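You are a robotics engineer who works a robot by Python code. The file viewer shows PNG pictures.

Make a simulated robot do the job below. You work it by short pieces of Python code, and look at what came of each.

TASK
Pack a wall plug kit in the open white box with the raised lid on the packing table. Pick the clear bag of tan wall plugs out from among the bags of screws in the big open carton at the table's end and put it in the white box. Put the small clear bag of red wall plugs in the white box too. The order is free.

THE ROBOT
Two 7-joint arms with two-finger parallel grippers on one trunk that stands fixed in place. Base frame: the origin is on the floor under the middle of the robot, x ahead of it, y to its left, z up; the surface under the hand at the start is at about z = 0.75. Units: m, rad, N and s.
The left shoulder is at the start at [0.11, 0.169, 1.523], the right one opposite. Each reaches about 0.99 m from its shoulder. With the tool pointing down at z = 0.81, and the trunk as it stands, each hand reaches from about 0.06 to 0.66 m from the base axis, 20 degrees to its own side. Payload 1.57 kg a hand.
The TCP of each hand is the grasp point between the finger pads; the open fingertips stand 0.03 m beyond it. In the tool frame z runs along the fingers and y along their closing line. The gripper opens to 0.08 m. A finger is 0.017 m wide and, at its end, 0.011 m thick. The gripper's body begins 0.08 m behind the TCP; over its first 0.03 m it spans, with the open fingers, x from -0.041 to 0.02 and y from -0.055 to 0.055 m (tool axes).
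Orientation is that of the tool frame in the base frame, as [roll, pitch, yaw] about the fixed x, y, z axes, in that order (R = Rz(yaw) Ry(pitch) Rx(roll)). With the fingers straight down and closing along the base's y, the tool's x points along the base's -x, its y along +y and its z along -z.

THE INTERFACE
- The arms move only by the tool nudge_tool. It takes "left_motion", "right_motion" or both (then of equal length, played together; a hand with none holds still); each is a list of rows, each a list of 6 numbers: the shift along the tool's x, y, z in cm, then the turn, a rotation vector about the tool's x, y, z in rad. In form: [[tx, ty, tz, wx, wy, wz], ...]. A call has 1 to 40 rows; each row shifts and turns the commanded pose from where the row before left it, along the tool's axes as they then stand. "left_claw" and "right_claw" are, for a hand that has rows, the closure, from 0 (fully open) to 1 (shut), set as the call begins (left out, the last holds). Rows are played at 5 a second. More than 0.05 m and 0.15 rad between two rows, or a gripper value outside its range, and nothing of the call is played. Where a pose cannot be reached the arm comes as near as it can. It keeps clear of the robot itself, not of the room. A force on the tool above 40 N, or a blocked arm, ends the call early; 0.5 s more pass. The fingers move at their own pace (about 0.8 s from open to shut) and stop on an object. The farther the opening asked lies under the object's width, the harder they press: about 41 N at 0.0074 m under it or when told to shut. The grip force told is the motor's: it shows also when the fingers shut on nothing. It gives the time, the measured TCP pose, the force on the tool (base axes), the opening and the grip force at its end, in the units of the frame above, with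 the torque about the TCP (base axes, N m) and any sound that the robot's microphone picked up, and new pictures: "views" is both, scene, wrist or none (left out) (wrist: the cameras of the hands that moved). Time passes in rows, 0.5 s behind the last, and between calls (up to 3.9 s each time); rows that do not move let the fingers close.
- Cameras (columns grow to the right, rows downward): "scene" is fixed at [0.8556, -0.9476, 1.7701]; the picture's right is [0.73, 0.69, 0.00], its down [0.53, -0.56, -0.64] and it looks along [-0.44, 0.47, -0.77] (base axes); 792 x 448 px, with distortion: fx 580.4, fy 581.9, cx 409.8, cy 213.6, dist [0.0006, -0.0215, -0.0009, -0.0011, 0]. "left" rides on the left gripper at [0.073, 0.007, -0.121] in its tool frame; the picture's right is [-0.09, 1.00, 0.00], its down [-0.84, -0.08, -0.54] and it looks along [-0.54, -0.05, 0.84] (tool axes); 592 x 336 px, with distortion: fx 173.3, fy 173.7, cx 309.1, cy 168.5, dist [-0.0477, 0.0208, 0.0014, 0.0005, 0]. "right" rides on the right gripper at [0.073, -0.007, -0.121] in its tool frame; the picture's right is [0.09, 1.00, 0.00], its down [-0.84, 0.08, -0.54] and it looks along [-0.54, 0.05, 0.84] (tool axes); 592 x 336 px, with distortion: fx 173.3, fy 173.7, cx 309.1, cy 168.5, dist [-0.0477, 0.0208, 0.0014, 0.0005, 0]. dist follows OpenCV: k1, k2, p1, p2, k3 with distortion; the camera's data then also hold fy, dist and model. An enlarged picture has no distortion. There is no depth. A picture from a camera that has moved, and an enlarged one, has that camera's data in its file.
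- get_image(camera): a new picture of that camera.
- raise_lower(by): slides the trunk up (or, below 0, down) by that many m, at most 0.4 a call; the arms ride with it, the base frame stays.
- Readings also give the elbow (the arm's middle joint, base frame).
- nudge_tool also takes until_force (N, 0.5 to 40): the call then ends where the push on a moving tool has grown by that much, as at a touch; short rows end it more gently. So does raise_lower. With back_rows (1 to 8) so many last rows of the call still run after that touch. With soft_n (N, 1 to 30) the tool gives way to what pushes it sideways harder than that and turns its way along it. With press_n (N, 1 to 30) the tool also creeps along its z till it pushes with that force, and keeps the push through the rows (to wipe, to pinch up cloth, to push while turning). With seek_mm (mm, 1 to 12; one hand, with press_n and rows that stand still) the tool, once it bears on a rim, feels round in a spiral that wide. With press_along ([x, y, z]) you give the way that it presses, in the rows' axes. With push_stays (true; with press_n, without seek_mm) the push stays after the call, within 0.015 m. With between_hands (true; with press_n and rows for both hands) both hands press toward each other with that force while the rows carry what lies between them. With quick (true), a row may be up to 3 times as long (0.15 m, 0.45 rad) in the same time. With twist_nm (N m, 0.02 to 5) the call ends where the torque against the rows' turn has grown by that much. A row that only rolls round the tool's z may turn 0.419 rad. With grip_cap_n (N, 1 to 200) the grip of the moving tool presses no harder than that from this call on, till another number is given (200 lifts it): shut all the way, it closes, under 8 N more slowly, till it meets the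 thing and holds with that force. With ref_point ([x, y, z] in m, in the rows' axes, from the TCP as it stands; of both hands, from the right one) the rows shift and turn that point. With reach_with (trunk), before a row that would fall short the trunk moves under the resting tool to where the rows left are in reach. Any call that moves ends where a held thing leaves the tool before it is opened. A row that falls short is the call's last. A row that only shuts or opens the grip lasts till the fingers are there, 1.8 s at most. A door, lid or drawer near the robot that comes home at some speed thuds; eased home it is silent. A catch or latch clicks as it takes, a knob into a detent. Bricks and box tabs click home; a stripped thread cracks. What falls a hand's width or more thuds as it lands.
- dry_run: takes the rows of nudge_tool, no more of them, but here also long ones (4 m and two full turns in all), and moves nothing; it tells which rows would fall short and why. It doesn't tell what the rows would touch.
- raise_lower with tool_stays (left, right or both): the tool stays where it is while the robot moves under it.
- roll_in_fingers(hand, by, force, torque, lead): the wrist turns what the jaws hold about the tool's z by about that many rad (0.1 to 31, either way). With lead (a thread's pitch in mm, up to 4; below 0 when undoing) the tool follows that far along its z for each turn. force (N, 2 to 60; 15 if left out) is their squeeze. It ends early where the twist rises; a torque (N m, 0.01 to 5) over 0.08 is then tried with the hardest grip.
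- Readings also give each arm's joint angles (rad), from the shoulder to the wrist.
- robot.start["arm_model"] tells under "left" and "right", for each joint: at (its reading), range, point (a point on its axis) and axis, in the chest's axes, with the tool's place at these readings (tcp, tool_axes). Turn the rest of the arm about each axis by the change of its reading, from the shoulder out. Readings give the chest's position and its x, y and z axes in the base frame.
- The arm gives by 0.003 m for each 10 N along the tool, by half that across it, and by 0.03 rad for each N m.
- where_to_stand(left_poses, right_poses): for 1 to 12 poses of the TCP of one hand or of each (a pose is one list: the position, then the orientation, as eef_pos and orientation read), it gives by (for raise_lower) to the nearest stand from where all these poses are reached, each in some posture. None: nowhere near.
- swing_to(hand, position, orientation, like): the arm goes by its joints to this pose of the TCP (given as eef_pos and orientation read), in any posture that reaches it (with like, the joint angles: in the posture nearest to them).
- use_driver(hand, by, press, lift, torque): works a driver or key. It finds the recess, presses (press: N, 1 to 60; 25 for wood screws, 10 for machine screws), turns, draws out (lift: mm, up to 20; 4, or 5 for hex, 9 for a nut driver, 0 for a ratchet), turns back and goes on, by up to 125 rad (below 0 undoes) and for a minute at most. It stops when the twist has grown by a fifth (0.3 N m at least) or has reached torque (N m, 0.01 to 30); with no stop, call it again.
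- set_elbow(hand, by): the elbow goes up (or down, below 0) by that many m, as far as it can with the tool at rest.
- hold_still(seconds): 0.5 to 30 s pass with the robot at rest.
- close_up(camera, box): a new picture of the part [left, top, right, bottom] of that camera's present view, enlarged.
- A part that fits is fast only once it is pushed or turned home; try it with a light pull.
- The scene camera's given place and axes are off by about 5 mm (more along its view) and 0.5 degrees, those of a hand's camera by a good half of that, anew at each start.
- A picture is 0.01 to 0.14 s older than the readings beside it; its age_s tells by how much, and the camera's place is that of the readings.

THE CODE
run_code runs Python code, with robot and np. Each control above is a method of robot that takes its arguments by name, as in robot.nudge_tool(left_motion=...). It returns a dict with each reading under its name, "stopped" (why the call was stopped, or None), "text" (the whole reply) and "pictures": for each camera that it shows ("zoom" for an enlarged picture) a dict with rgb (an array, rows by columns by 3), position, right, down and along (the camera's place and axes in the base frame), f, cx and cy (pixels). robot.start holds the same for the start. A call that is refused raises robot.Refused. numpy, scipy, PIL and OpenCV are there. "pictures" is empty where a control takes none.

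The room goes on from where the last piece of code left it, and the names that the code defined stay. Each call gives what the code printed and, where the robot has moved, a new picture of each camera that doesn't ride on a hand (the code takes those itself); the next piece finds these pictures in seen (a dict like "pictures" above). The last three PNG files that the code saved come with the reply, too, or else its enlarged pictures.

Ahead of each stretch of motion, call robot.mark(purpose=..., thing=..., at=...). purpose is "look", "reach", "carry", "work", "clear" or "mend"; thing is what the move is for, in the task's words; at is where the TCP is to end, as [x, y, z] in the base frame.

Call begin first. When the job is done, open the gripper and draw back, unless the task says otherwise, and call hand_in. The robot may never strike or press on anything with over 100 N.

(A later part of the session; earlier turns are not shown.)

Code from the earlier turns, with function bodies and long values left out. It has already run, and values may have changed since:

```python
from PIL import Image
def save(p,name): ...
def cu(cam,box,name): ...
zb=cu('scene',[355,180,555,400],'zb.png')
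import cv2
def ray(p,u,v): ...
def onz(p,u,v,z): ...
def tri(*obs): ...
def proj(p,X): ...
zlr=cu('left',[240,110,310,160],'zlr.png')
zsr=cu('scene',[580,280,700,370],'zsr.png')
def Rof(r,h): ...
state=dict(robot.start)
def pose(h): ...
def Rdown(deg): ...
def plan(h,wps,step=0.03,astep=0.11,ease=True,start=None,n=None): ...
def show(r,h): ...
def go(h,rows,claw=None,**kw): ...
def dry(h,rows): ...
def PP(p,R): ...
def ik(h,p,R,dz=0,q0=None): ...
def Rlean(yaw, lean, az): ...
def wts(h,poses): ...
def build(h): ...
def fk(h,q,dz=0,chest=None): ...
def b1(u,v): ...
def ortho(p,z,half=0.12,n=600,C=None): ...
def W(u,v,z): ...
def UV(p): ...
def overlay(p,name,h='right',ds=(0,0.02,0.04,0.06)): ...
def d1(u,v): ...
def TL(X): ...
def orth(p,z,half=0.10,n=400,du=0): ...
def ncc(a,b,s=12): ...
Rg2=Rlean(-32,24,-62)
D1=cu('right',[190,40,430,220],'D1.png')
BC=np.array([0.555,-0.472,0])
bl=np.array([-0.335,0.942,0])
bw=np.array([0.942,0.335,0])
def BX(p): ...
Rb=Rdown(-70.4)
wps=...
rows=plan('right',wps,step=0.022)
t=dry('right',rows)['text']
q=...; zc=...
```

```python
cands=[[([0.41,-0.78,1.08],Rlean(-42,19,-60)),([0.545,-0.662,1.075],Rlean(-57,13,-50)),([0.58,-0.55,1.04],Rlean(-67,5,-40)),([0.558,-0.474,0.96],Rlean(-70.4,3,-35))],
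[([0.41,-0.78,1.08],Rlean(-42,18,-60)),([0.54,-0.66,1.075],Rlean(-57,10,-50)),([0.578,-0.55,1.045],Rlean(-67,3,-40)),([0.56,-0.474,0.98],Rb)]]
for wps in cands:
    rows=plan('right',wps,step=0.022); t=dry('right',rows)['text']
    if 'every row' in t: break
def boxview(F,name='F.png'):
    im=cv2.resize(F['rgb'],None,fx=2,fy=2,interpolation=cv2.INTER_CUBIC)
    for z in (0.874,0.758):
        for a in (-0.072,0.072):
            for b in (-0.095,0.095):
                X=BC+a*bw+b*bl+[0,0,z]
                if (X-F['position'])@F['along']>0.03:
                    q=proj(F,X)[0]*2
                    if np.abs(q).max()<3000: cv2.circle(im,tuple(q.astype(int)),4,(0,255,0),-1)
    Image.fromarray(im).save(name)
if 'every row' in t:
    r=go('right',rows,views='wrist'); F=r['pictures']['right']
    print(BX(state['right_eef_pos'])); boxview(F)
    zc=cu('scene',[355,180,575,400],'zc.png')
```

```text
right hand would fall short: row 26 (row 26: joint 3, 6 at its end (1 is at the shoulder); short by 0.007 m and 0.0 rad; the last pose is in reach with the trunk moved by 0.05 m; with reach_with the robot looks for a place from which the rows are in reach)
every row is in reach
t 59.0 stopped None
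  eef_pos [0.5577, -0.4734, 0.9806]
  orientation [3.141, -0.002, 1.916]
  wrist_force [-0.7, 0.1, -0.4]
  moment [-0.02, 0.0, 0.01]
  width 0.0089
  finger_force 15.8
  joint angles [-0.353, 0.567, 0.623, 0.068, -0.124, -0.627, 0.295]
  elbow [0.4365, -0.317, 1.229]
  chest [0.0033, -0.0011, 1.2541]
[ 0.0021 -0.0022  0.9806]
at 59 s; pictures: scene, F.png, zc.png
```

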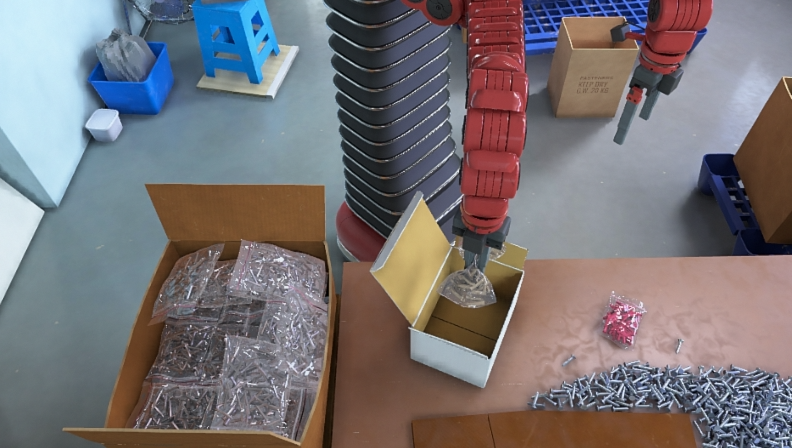

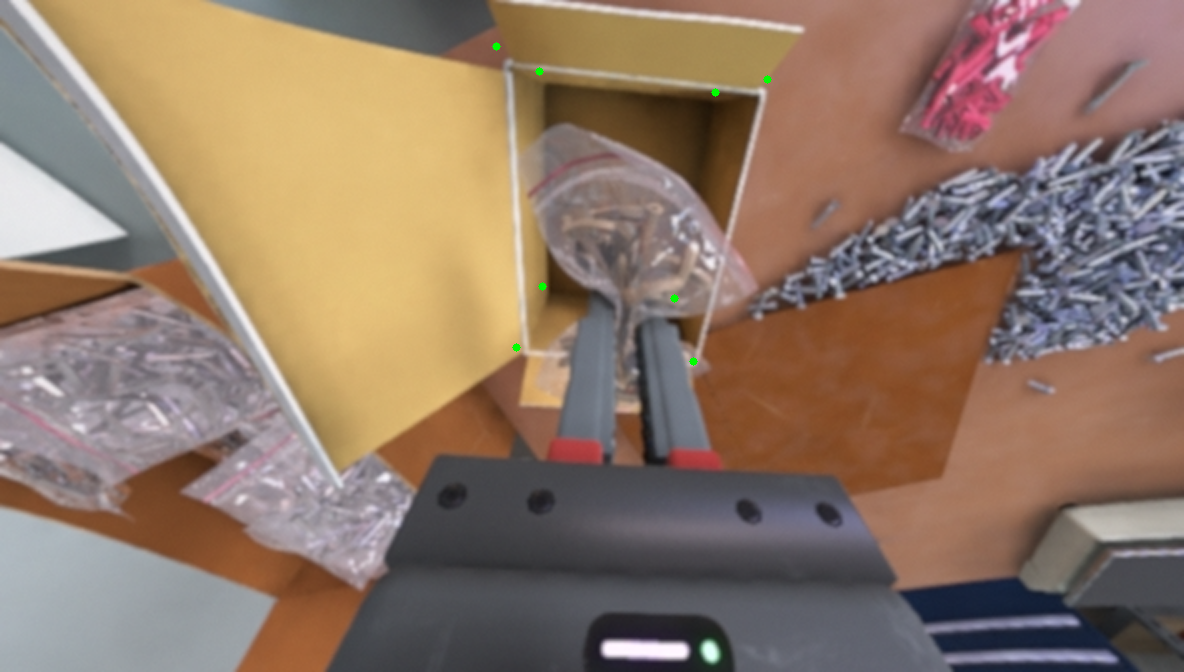

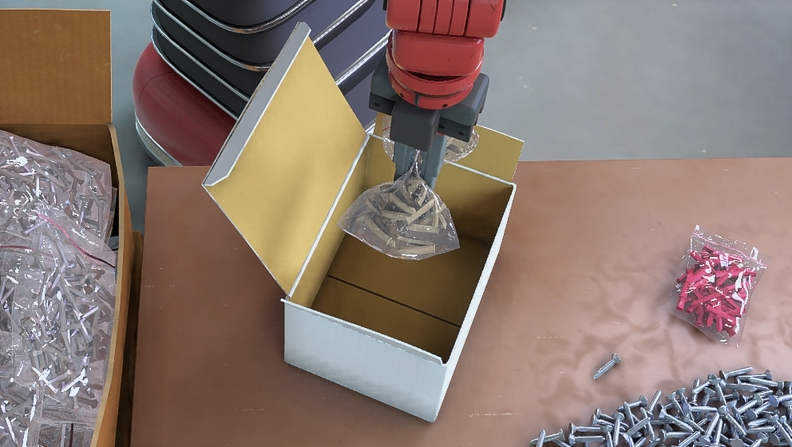

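```python
cs=[tri((F,a/2,b/2),(zb,*c)) for (a,b),c in (((509,62),(388,135)),((763,92),(535,185)),((525,351),(308,298)),((701,362),(470,365)))]
for X,e in cs: print(BX(X),e)
print(BX(np.mean([c[0] for c in cs],0)))
Fr=cu('right',[430,0,592,100],'Fr.png')
tgt=BC-0.001*bw-0.003*bl+[0,0,0.797]
rows=plan('right',[(tgt+[0,0,0.035],Rb)],step=0.018); t=dry('right',rows)['text']
```

```text
[-0.0681  0.0887  0.8822] [0.0043, 0.0043]
[0.0691 0.0892 0.8838] [0.0011, 0.0011]
[-0.0687 -0.0956  0.8773] [0.0042, 0.0042]
[ 0.0751 -0.0949  0.8744] [0.0032, 0.0032]
[ 0.0018 -0.0032  0.8794]
every row is in reach
at 59 s; pictures: scene, Fr.png
```

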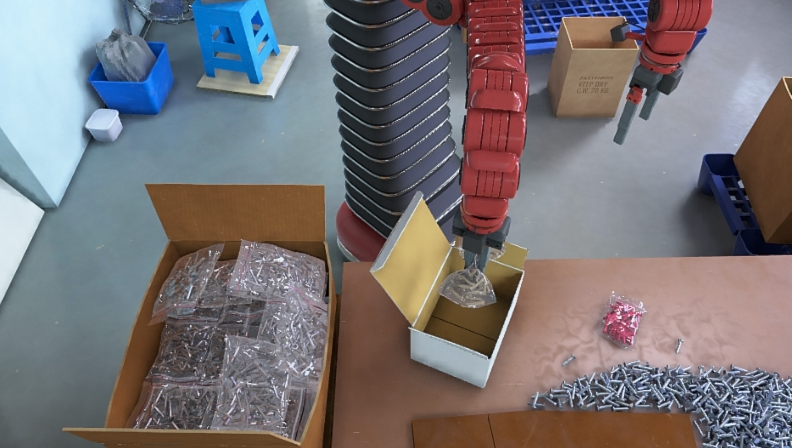

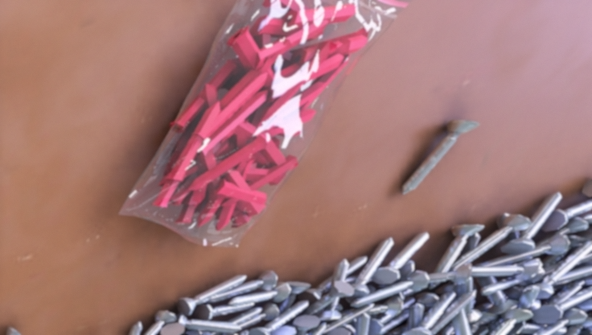

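```python
tgt=BC+0.0*bw-0.003*bl+[0,0,0.797]
robot.mark(purpose='carry',thing='clear bag of tan wall plugs',at=[float(x) for x in tgt])
r=go('right',plan('right',[(tgt+[0,0,0.025],Rb)],step=0.018))
if r['stopped'] is None and np.linalg.norm(r['right_wrist_force'])<3:
    r=go('right',plan('right',[(tgt,Rb)],n=3),until_force=2.5,views='wrist')
print(BX(state['right_eef_pos']))
F=robot.get_image(camera='right')['pictures']['right']; boxview(F)
zc=cu('scene',[355,180,575,400],'zc.png')
```

```text
t 61.7 stopped None
  eef_pos [0.5556, -0.4752, 0.8217]
  orientation [-3.14, -0.002, 1.916]
  wrist_force [0.1, 0.3, 0.0]
  moment [0.0, 0.01, -0.02]
  width 0.0089
  finger_force 16.7
  joint angles [-0.227, 0.527, 0.56, -0.065, -0.007, -0.438, 0.333]
  elbow [0.4413, -0.3376, 1.1575]
  chest [0.0033, -0.0012, 1.2541]
t 63.6 stopped None
  eef_pos [0.5554, -0.4737, 0.7975]
  orientation [-3.141, -0.002, 1.909]
  wrist_force [-0.4, 0.9, -0.3]
  moment [-0.03, 0.0, 0.01]
  width 0.0089
  finger_force 16.7
  joint angles [-0.169, 0.511, 0.52, -0.075, 0.033, -0.417, 0.353]
  elbow [0.4406, -0.339, 1.1425]
  chest [0.0034, -0.0012, 1.2541]
[-0.0002 -0.0017  0.7975]
at 64 s; pictures: scene, F.png, zc.png
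```

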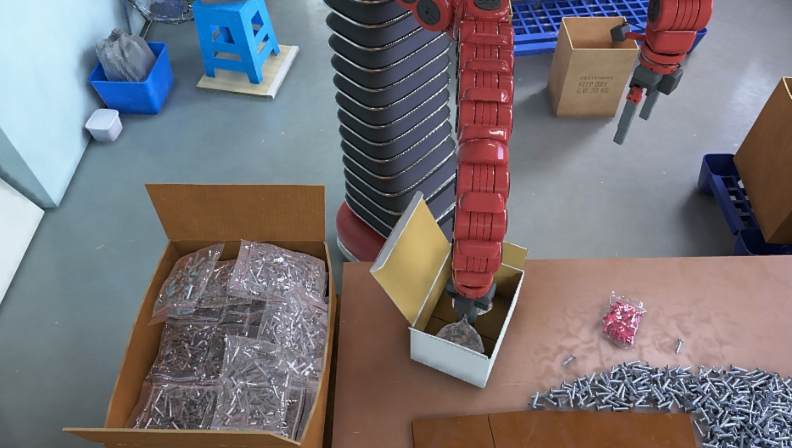

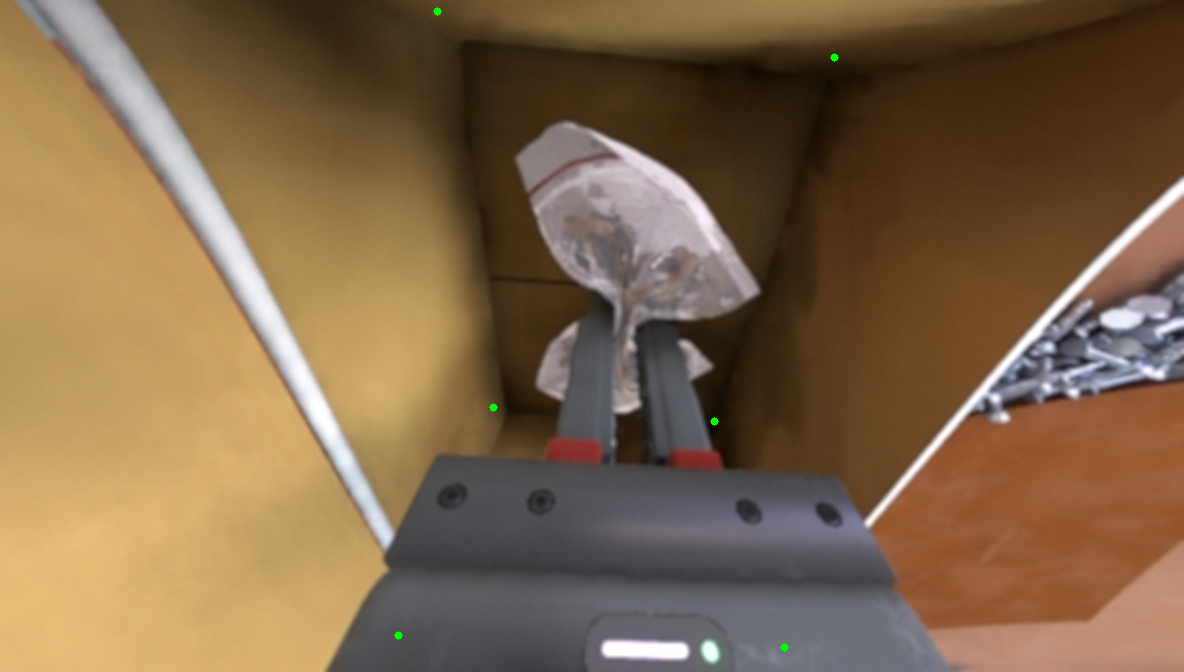

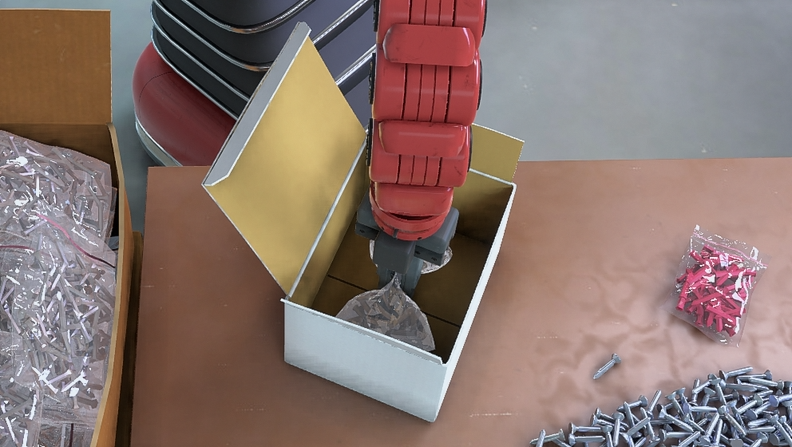

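```python
for nm,a,b,c in (('BL',(120,213),(172,253),(164,147)),('BR',(238,247),(360,350),None),('zipR',(408,5),(431,155),(376,216)),('s2head',(462,127),(598,300),(383,329)),('s2tip',(404,192),(577,366),None)):
    print(nm,tri((Fr,*a),(zsr,*b)), tri((Fr,*a),(zlr,*c)) if c else '')
Rr_=Rlean(12,23,8)
gp=np.array([0.768,-0.252,0.757])-Rr_[:,2]*0.03
pre=gp-Rr_[:,2]*0.075
print(gp,pre,ik('right',gp,Rr_,-0.182))
p0,_=pose('right')
wps=[(p0+[0.003,0.002,0.11],Rb),([0.61,-0.425,0.975],Rlean(-55,6,-20)),([0.705,-0.305,0.94],Rlean(-8,18,0)),(pre,Rr_)]
rows=plan('right',wps,step=0.026,astep=0.12); print(len(rows)); dry('right',rows)
dry('right',plan('right',wps+[(gp-[0,0,0.006],Rr_)],step=0.026,astep=0.12))
```

```text
BL (array([ 0.74  , -0.3151,  0.7778]), [0.0029, 0.0029]) (array([ 0.7499, -0.3119,  0.7578]), [0.0011, 0.0011])
BR (array([ 0.8133, -0.2978,  0.7718]), [0.0028, 0.0028]) 
zipR (array([ 0.7914, -0.2049,  0.7738]), [0.0032, 0.0032]) (array([ 0.8038, -0.1975,  0.7557]), [0.0002, 0.0002])
s2head (array([ 0.8692, -0.2139,  0.7664]), [0.0039, 0.0039]) (array([ 0.8857, -0.2074,  0.7471]), [0.0002, 0.0002])
s2tip (array([ 0.8765, -0.2407,  0.7619]), [0.0029, 0.0029]) 
[ 0.7564 -0.2536  0.7846] [ 0.7274 -0.2577  0.8537] (array([-0.0642,  0.5424,  0.1796, -0.1707,  0.2646, -0.1971, -0.7015]), np.float64(7.306236221122451e-05))
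21
every row is in reach
every row is in reach
at 64 s; pictures: scene
```

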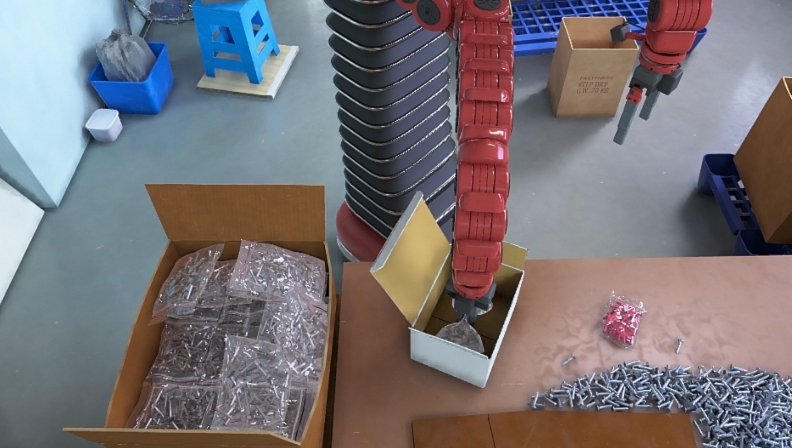

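```python
Rr_=Rlean(12,22,10)
gp=np.array([0.770,-0.255,0.757])-Rr_[:,2]*0.03
pre=gp-Rr_[:,2]*0.06
wps=[(p0+[0.002,0.0,0.128],Rb),([0.61,-0.428,0.98],Rlean(-56,6,-20)),([0.705,-0.305,0.94],Rlean(-8,18,0)),(pre,Rr_)]
rows=plan('right',wps,step=0.026,astep=0.12); t=dry('right',rows)['text']
robot.mark(purpose='clear',thing='clear bag of tan wall plugs',at=[float(x) for x in p0+[0.002,0,0.128]])
r=go('right',[[0,0,0,0,0,0]],claw=0.1,views='wrist'); boxview(r['pictures']['right'])
```

```text
every row is in reach
t 65.4 stopped None
  eef_pos [0.5549, -0.4739, 0.7978]
  orientation [3.138, 0.004, 1.908]
  wrist_force [0.5, -0.7, 1.0]
  moment [0.0, 0.0, 0.01]
  width 0.0721
  finger_force 0.0
  joint angles [-0.182, 0.515, 0.527, -0.077, 0.03, -0.414, 0.349]
  elbow [0.44, -0.3381, 1.1397]
  chest [0.0033, -0.0012, 1.2541]
at 66 s; pictures: scene, F.png
```

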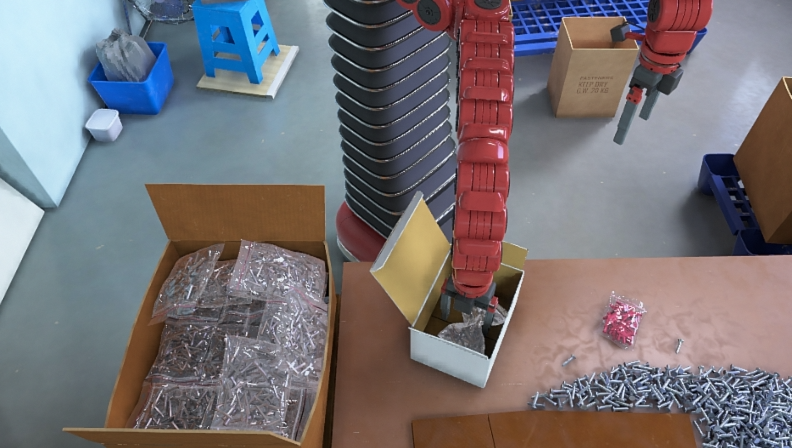

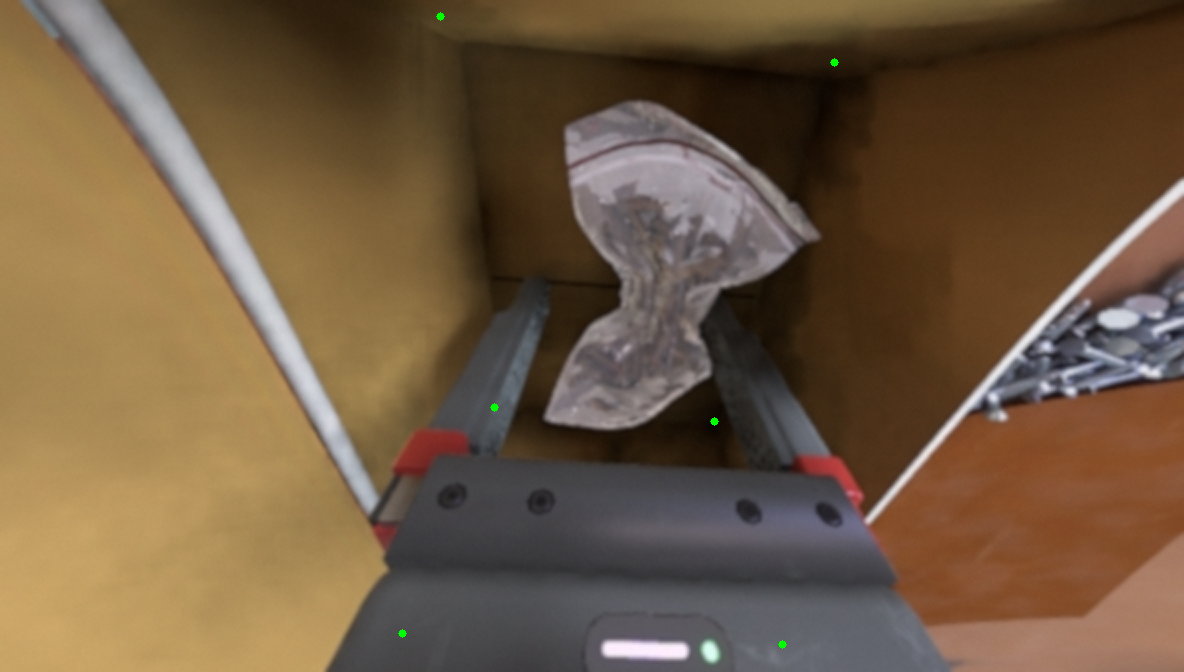

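```python
rows=plan('right',[(p0+[0.003,0.0,0.128],Rb)],step=0.026); dry('right',rows)
r=go('right',rows,claw=0.0,views='wrist'); boxview(r['pictures']['right']); G0=r['pictures']['right']
rows=plan('right',wps[1:],step=0.026,astep=0.12); t=dry('right',rows)['text']
```

```text
every row is in reach
t 72.3 stopped None
  eef_pos [0.5613, -0.4743, 0.9283]
  orientation [-3.136, 0.0, 1.91]
  wrist_force [-0.5, -0.7, 0.3]
  moment [0.01, 0.0, 0.0]
  width 0.0797
  finger_force 0.0
  joint angles [-0.337, 0.557, 0.618, 0.021, -0.096, -0.562, 0.325]
  elbow [0.4387, -0.3196, 1.2066]
  chest [0.0033, -0.0011, 1.2541]
every row is in reach
at 72 s; pictures: scene, F.png
```

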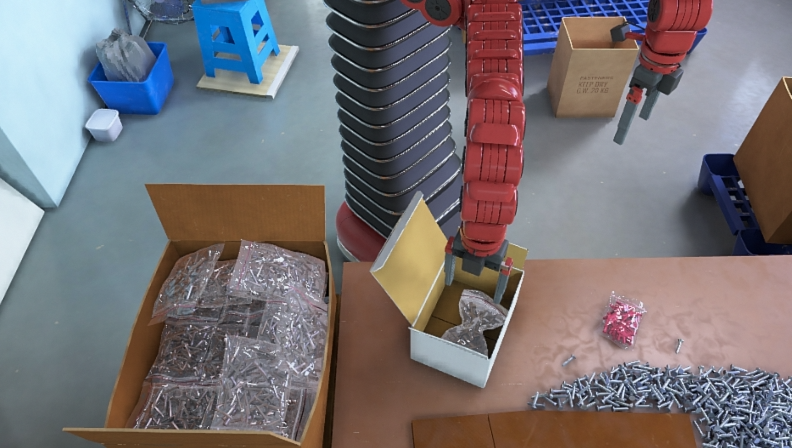

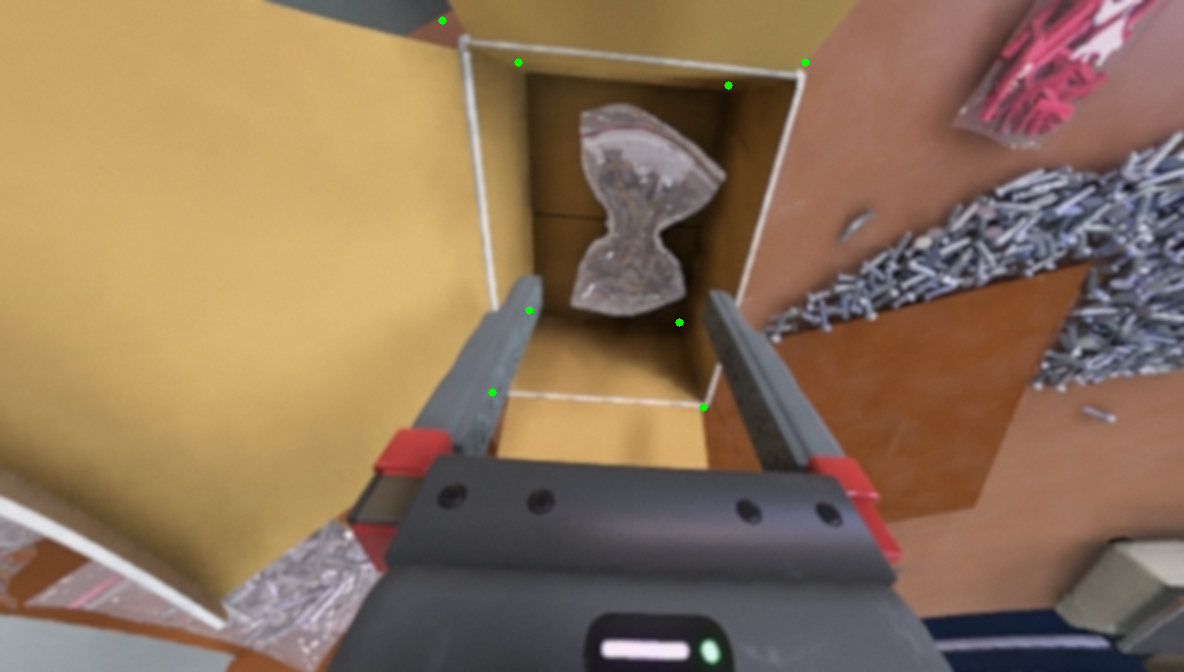

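```python
robot.mark(purpose='reach',thing='small clear bag of red wall plugs',at=[float(x) for x in gp])
r=go('right',rows,views='wrist')
H1=cu('right',[210,60,410,200],'H1.png'); overlay(H1,'H1.png',ds=(0.04,0.06))
zh=cu('scene',[560,250,700,370],'zh.png')
```

```text
t 76.4 stopped None
  eef_pos [0.735, -0.2587, 0.8389]
  orientation [-3.129, 0.384, -2.928]
  wrist_force [0.4, -0.1, 0.7]
  moment [-0.01, 0.01, 0.0]
  width 0.0797
  finger_force 0.1
  joint angles [-0.264, 0.3, 0.37, 0.23, 0.599, -0.522, -0.372]
  elbow [0.4474, -0.2482, 1.0478]
  chest [0.0033, -0.0007, 1.2544]
at 76 s; pictures: scene, H1.png, zh.png
```

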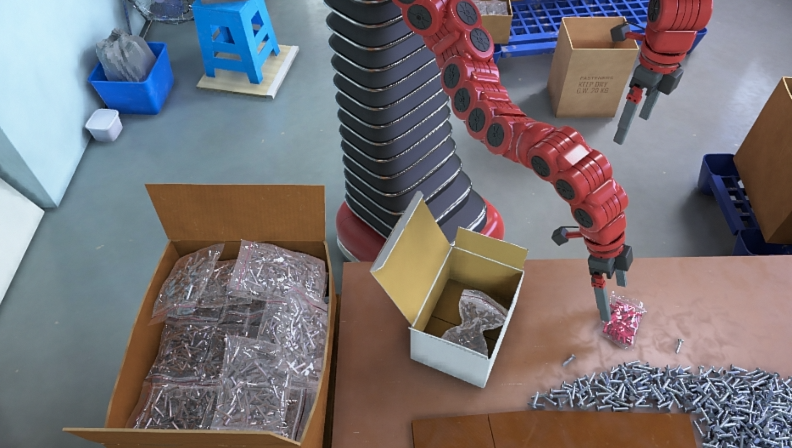

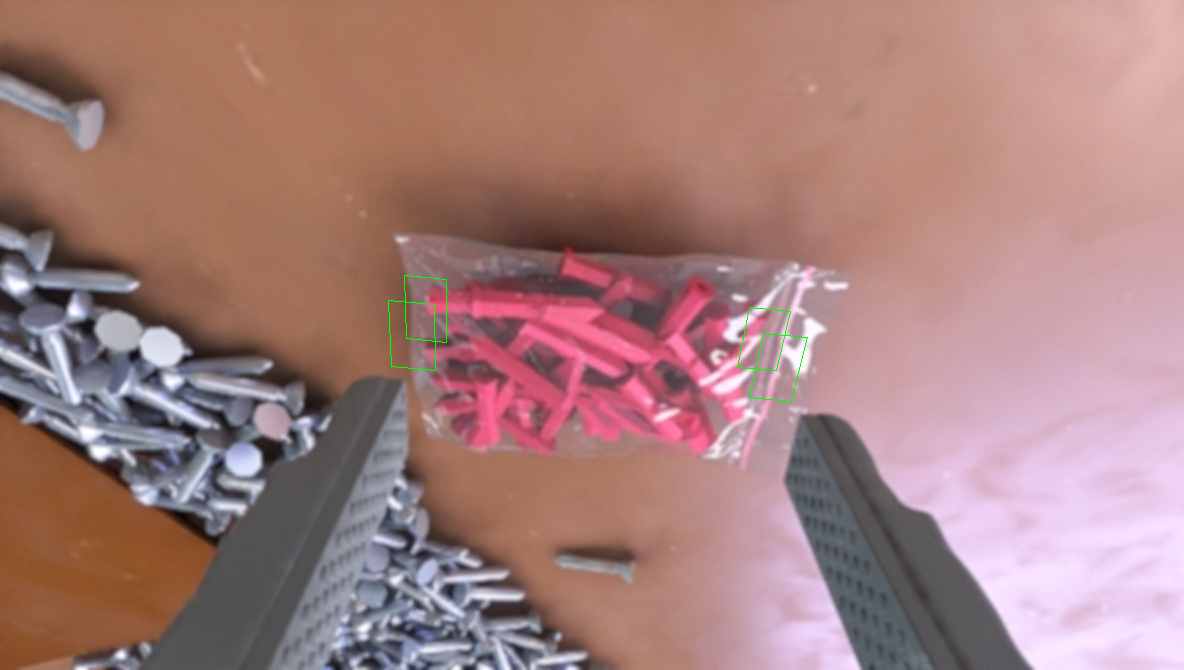

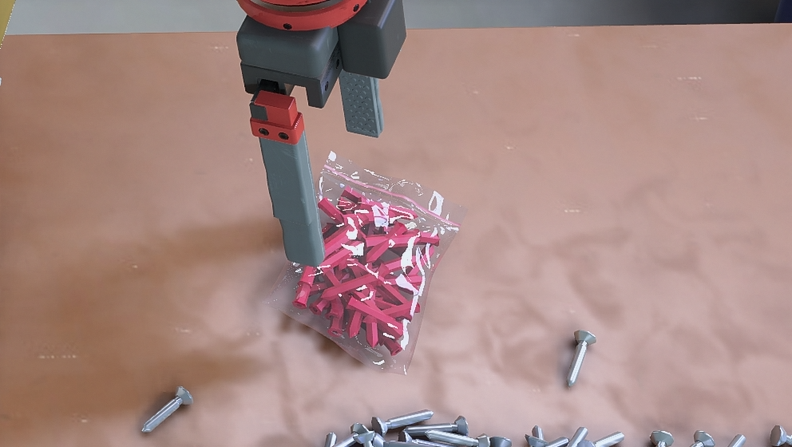

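```python
def h1(u,v): return (H1,u/2,v/2)
Q={}
for nm,a,b,c in (('BL',(395,234),(172,253),(120,213)),('BR',(428,438),(360,350),(238,247)),('zipL',(810,267),(251,73),None),('zipR',(742,469),(431,155),(408,5)),('TL',(850,269),(259,53),None),('s1',(88,124),(63,378),None),('s2tip',(557,558),(577,366),(404,192))):
    X,e=tri(h1(*a),(zsr,*b)); Q[nm]=X; print(nm,X,e,'tool',TL(X), tri(h1(*a),(Fr,*c)) if c else '', onz(*h1(*a),0.765))
```

```text
BL [ 0.7415 -0.3071  0.7731] [0.0019, 0.0019] tool [ 0.0283 -0.0479  0.0601] (array([ 0.7597, -0.3087,  0.7485]), [0.0021, 0.0021]) [ 0.7495 -0.3066  0.765 ]
BR [ 0.8143 -0.2906  0.7677] [0.0012, 0.0012] tool [-0.0389 -0.0468  0.0932] (array([ 0.833 , -0.2912,  0.7502]), [0.0029, 0.0029]) [ 0.8187 -0.2897  0.765 ]
zipL [ 0.7202 -0.2184  0.776 ] [0.0001, 0.0001] tool [0.0291 0.0433 0.0555]  [ 0.7272 -0.213   0.765 ]
zipR [ 0.7917 -0.1999  0.7726] [0.0001, 0.0001] tool [-0.038   0.0466  0.0863] (array([ 0.7986, -0.1988,  0.7644]), [0.0034, 0.0034]) [ 0.8001 -0.1952  0.765 ]
TL [ 0.7176 -0.2097  0.7773] [0.0009, 0.0009] tool [0.0293 0.0522 0.054 ]  [ 0.7247 -0.2041  0.765 ]
s1 [ 0.7409 -0.3735  0.7628] [0.0043, 0.0043] tool [ 0.0457 -0.1126  0.065 ]  [ 0.7434 -0.3703  0.765 ]
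s2tip [ 0.8773 -0.2345  0.7595] [0.0009, 0.0009] tool [-0.1039 -0.0049  0.1277] (array([ 0.8912, -0.2334,  0.7483]), [0.0037, 0.0037]) [ 0.8697 -0.2355  0.765 ]
at 76 s; pictures: none, as the robot has not moved
```

```python
rows1=[[-0.15,-0.03,0.8,0,0,0],[-0.25,-0.05,1.4,0,0,0],[-0.2,-0.04,1.2,0,0,0],[0,0,0.7,0,0,0]]
rows2=[[0,0,0.3,0,0,0]]*10
t=dry('right',rows1+rows2)['text']
if 'every row' in t:
    r=go('right',rows1+rows2,until_force=5,views='wrist')
    H2=cu('right',[210,60,410,200],'H1.png'); overlay(H2,'H1.png',ds=())
    zh=cu('scene',[570,270,680,360],'zh.png')
    t_,R_=pose('right'); print('tip',t_+R_[:,2]*0.03)
```

```text
every row is in reach
t 80.5 stopped stopped in row 13 (right hand): the force on the tool changed by as much as was asked; the commanded pose now lies on the row's line, as far along as the tool got
  eef_pos [0.764, -0.2547, 0.7833]
  orientation [-3.13, 0.384, -2.923]
  wrist_force [-0.6, -0.6, 3.0]
  moment [0.02, -0.02, -0.01]
  width 0.0797
  finger_force 0.1
  joint angles [-0.216, 0.387, 0.269, 0.073, 0.398, -0.389, -0.559]
  elbow [0.4848, -0.2217, 1.0613]
  chest [0.0041, -0.0002, 1.2544]
tip [ 0.775  -0.2526  0.7555]
at 80 s; pictures: scene, H1.png, zh.png
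```

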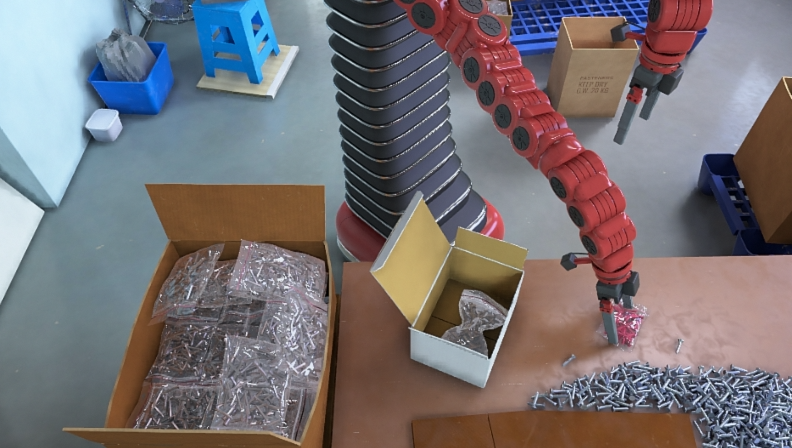

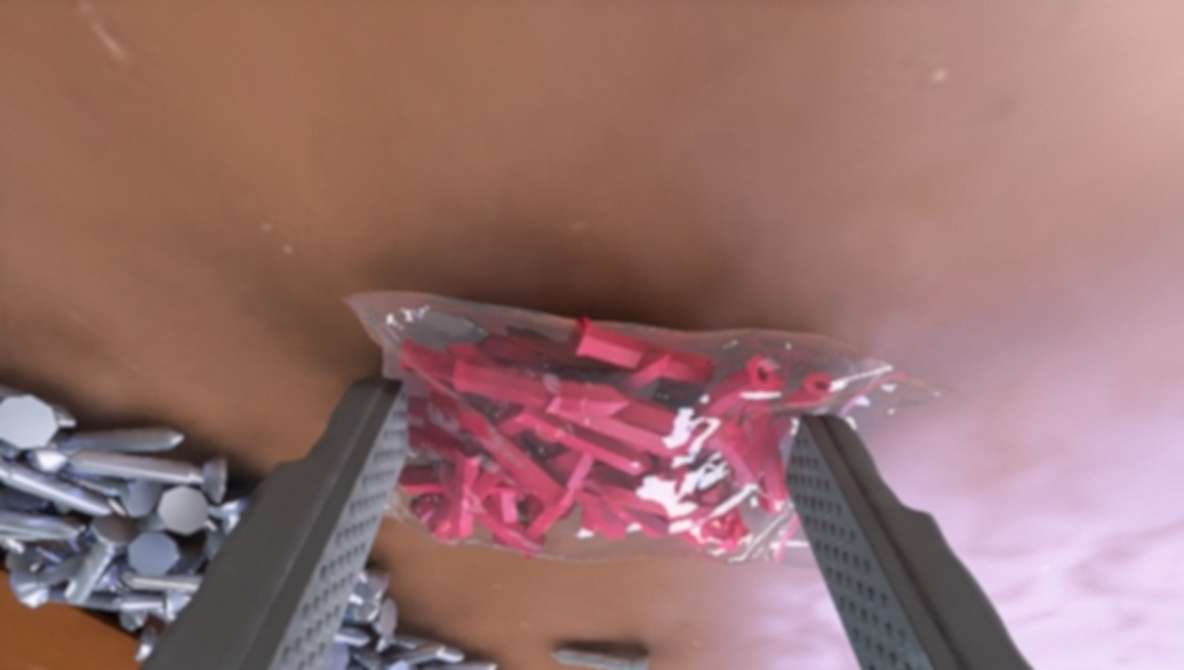

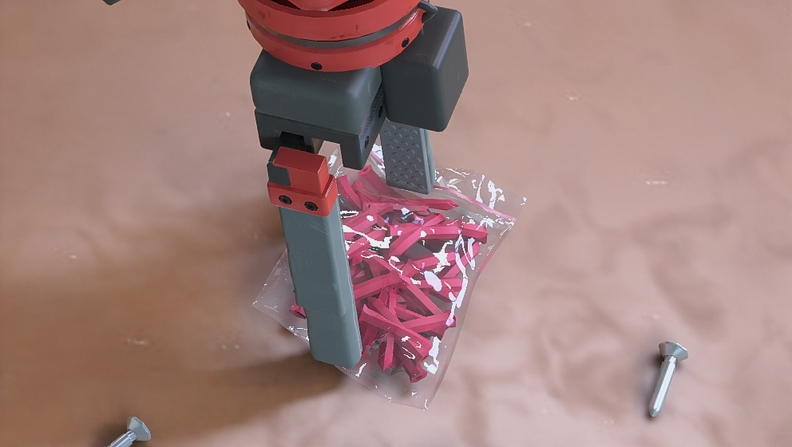

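```python
r=go('right',[[0,0,0,0,0,0]],claw=1,grip_cap_n=14,views='wrist')
H2=cu('right',[210,60,410,200],'H1.png'); overlay(H2,'H1.png',ds=())
zh=cu('scene',[570,270,680,360],'zh.png')
```

```text
t 86.5 stopped None
  eef_pos [0.7658, -0.2544, 0.7844]
  orientation [-3.129, 0.386, -2.924]
  wrist_force [0.0, -0.7, 0.5]
  moment [0.01, -0.03, 0.02]
  width 0.0127
  finger_force 5.3
  joint angles [-0.22, 0.386, 0.271, 0.075, 0.401, -0.389, -0.557]
  elbow [0.4848, -0.2217, 1.0613]
  chest [0.0043, -0.0004, 1.2544]
at 86 s; pictures: scene, H1.png, zh.png
```

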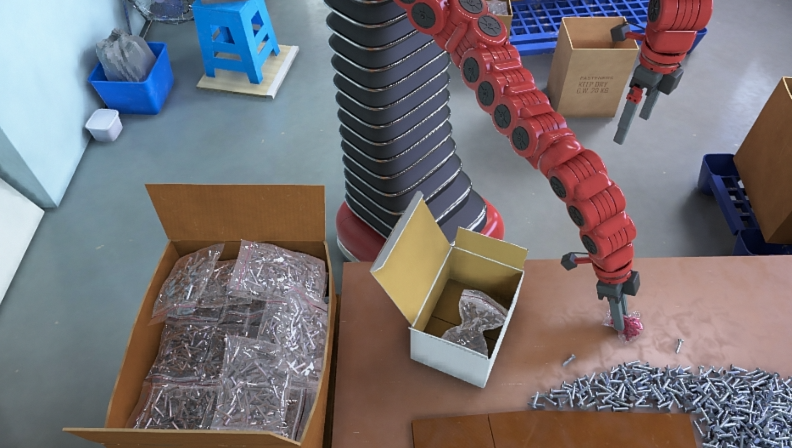

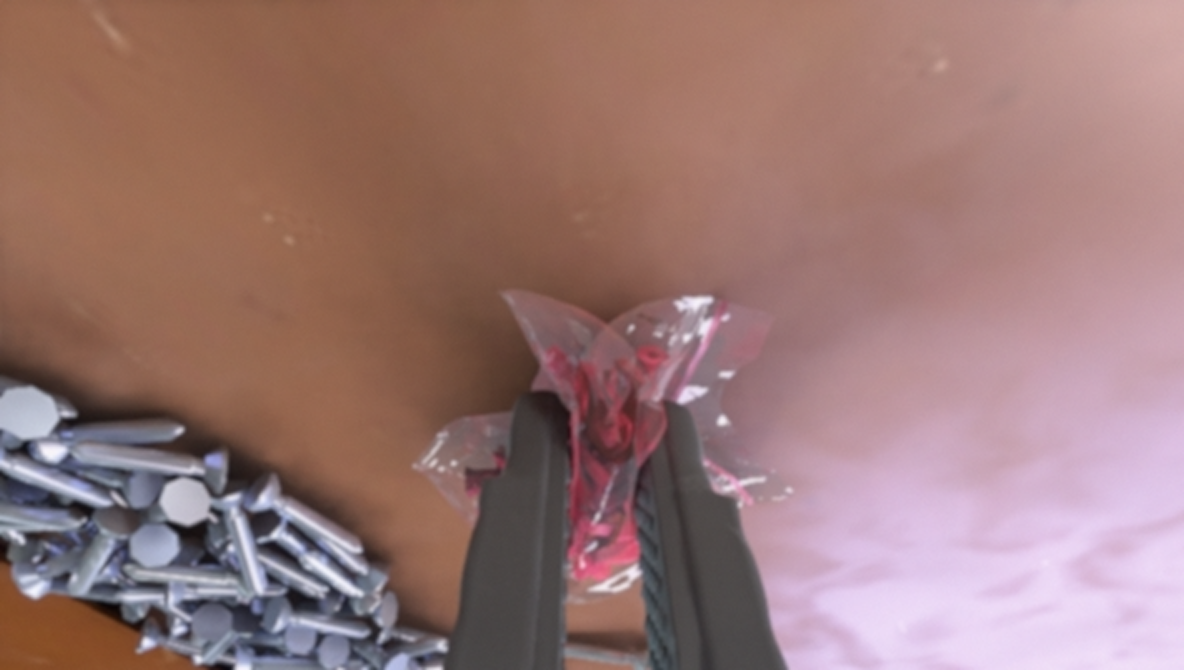

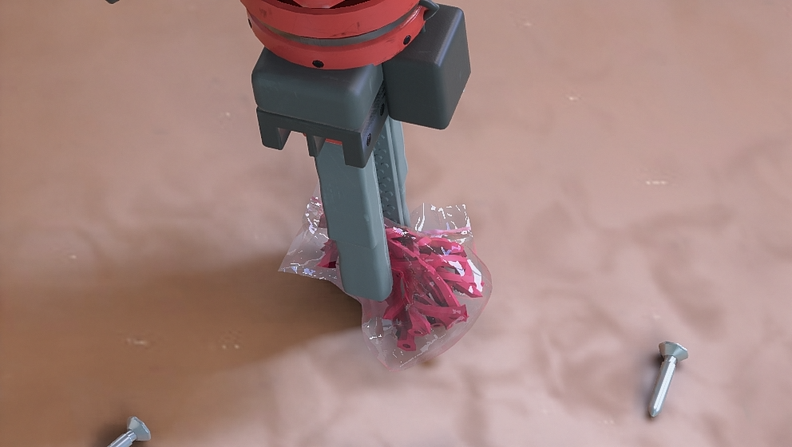

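```python
drop=BC-0.012*bw+0.0*bl+[0,0,0.83]
robot.mark(purpose='carry',thing='small clear bag of red wall plugs',at=[float(x) for x in drop])
rows=plan('right',[([0.75,-0.26,0.85],Rr_)],step=0.014); t=dry('right',rows)['text']
r=go('right',rows,views='wrist')
H2=cu('right',[210,60,410,200],'H1.png'); overlay(H2,'H1.png',ds=())
zh=cu('scene',[570,250,680,350],'zh.png')
zi=cu('scene',[400,250,540,390],'zi.png')
```

```text
every row is in reach
t 88.5 stopped None
  eef_pos [0.7482, -0.261, 0.8496]
  orientation [-3.124, 0.383, -2.927]
  wrist_force [-0.1, 0.0, -0.1]
  moment [-0.02, 0.0, 0.01]
  width 0.0066
  finger_force 14.5
  joint angles [-0.274, 0.333, 0.358, 0.199, 0.532, -0.511, -0.422]
  elbow [0.4619, -0.2385, 1.0618]
  chest [0.0045, -0.0004, 1.2544]
at 88 s; pictures: scene, H1.png, zh.png, zi.png
```

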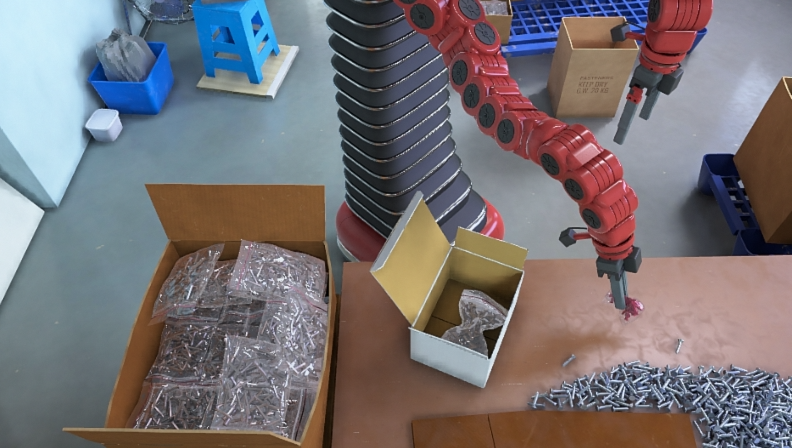

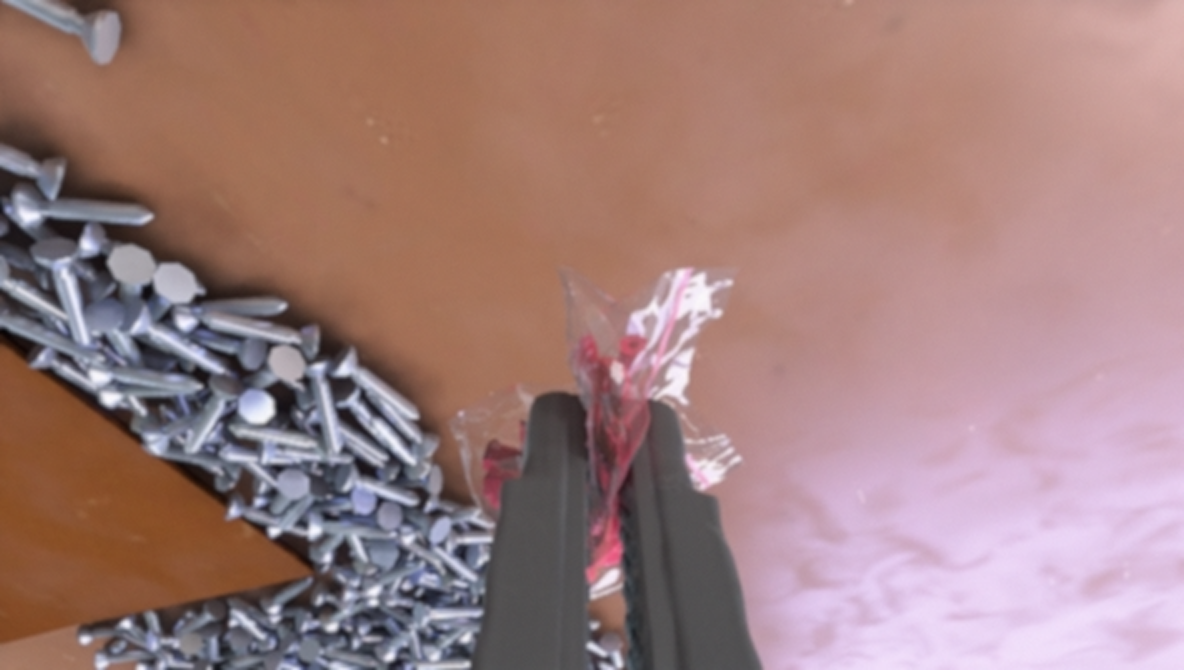

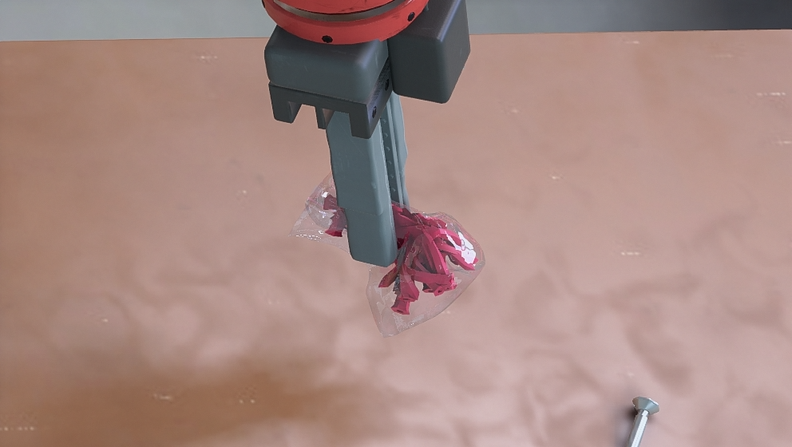

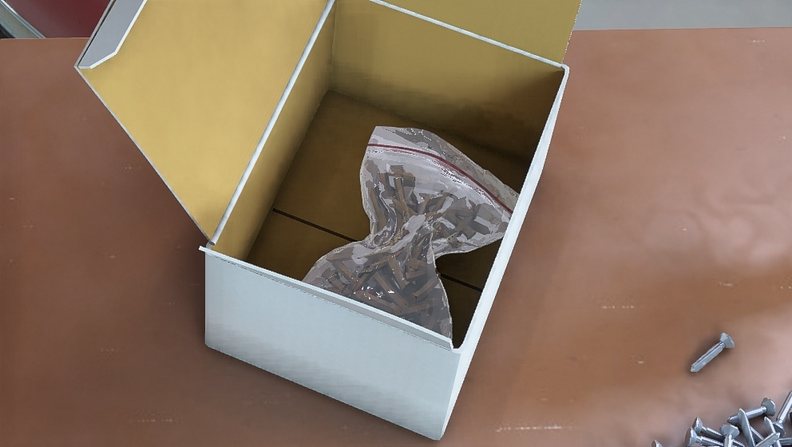

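```python
drop=BC-0.018*bw+0.008*bl+[0,0,0.82]
cands=[[([0.70,-0.32,0.955],Rlean(-10,18,0)),([0.615,-0.425,0.985],Rlean(-54,7,-20)),(drop+[0.008,0,0.115],Rlean(-70.4,l,-35)),(drop+[0,0,0.035],Rlean(-70.4,l2,-35))] for l,l2 in ((0,0),(3,0),(5,3),(7,5))]
for wps in cands:
    rows=plan('right',wps,step=0.021,astep=0.10); t=dry('right',rows)['text']; print(len(rows))
    if 'every row' in t: break
if 'every row' in t:
    robot.mark(purpose='carry',thing='small clear bag of red wall plugs',at=[float(x) for x in drop])
    r=go('right',rows,views='wrist'); F=r['pictures']['right']
    print(BX(state['right_eef_pos'])); boxview(F)
    zc=cu('scene',[380,220,560,400],'zc.png')
```

```text
right hand would fall short: row 18, 19 (row 18: joint 3, 6 at its end (1 is at the shoulder); short by 0.024 m and 0.052 rad; another posture of the arm reaches the last pose; with reach_with the robot looks for a place from which the rows are in reach)
25
right hand would fall short: row 17, 18, 19 (row 17: joint 3, 6 at its end (1 is at the shoulder); short by 0.012 m and 0.035 rad; another posture of the arm reaches the last pose; with reach_with the robot looks for a place from which the rows are in reach)
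25
right hand would fall short: row 17, 18, 19 (row 17: joint 3, 6 at its end (1 is at the shoulder); short by 0.014 m and 0.035 rad; another posture of the arm reaches the last pose; with reach_with the robot looks for a place from which the rows are in reach)
25
right hand would fall short: row 17, 18, 19, 21 (row 17: joint 3, 6 at its end (1 is at the shoulder); short by 0.019 m and 0.052 rad; another posture of the arm reaches the last pose; with reach_with the robot looks for a place from which the rows are in reach)
25
at 88 s; pictures: scene
```

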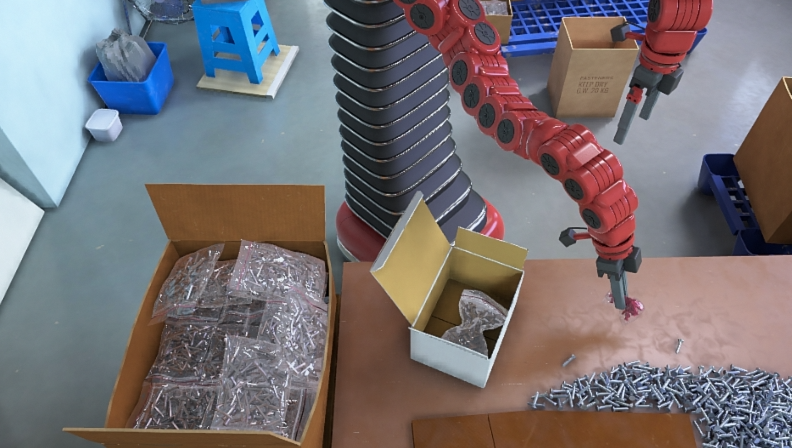

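```python
ok=[]
for w,l in ((-0.012,0.0),(-0.008,-0.008),(0,-0.008),(0.004,-0.015)):
    for ww in (0.008,0.015):
        drop=BC+w*bw+l*bl+[0,0,0.825]
        wps=[([0.70,-0.33,0.955],Rlean(-12,17,-5)),([0.625,-0.435,0.98],Rlean(-54,6,-20)),(BC+ww*bw+(l-0.003)*bl+[0,0,0.935],Rb),(drop+[0,0,0.03],Rb)]
        rows=plan('right',wps,step=0.021,astep=0.10); t=robot.dry_run(right_motion=rows)['text']; print(w,l,ww,t[:110])
        if 'every row' in t: ok.append((drop,rows))
```

```text
-0.012 0.0 0.008 every row is in reach
-0.012 0.0 0.015 every row is in reach
-0.008 -0.008 0.008 every row is in reach
-0.008 -0.008 0.015 every row is in reach
0 -0.008 0.008 every row is in reach
0 -0.008 0.015 every row is in reach
0.004 -0.015 0.008 every row is in reach
0.004 -0.015 0.015 every row is in reach
at 88 s; pictures: scene
```

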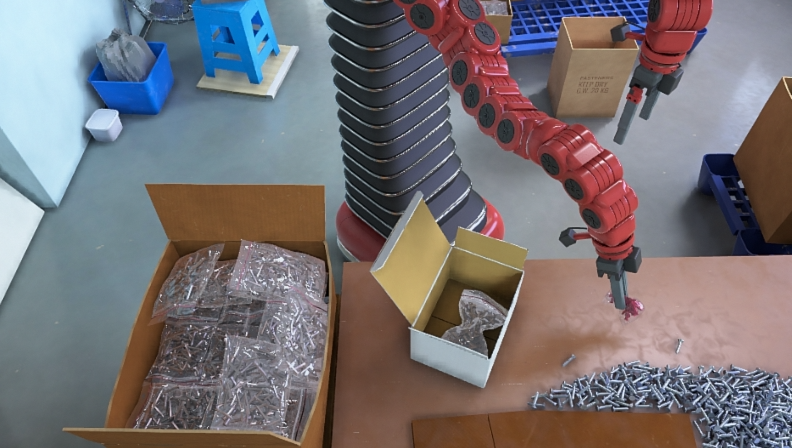

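```python
drop,rows=ok[0]
robot.mark(purpose='carry',thing='small clear bag of red wall plugs',at=[float(x) for x in drop])
r=go('right',rows,views='wrist'); F=r['pictures']['right']
print(BX(state['right_eef_pos']))
if r['stopped'] is None and r['right_width']>0.003 and np.linalg.norm(r['right_wrist_force'])<2.5:
    r=go('right',plan('right',[(drop-[0,0,0.008],Rb)],n=4,ease=False),until_force=2,views='wrist'); F=r['pictures']['right']
    print(BX(state['right_eef_pos']))
boxview(F)
zc=cu('scene',[380,220,560,400],'zc.png')
```

```text
t 93.9 stopped None
  eef_pos [0.5437, -0.4758, 0.8541]
  orientation [3.141, -0.003, 1.908]
  wrist_force [0.3, -0.3, -1.2]
  moment [0.0, 0.0, 0.0]
  width 0.0066
  finger_force 15.0
  joint angles [-0.312, 0.354, 0.637, 0.113, 0.504, -0.609, 0.452]
  elbow [0.4023, -0.336, 1.1131]
  chest [0.0038, -0.0012, 1.2561]
[-0.0119  0.0002  0.8541]
t 96.4 stopped None
  eef_pos [0.5426, -0.4773, 0.8167]
  orientation [-3.14, -0.005, 1.915]
  wrist_force [0.1, -0.2, 0.3]
  moment [-0.04, 0.01, 0.0]
  width 0.0067
  finger_force 15.3
  joint angles [-0.284, 0.347, 0.602, 0.094, 0.501, -0.574, 0.44]
  elbow [0.4039, -0.3368, 1.0921]
  chest [0.0038, -0.0011, 1.2561]
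[-0.0135 -0.0008  0.8167]
at 98 s; pictures: scene, F.png, zc.png
```

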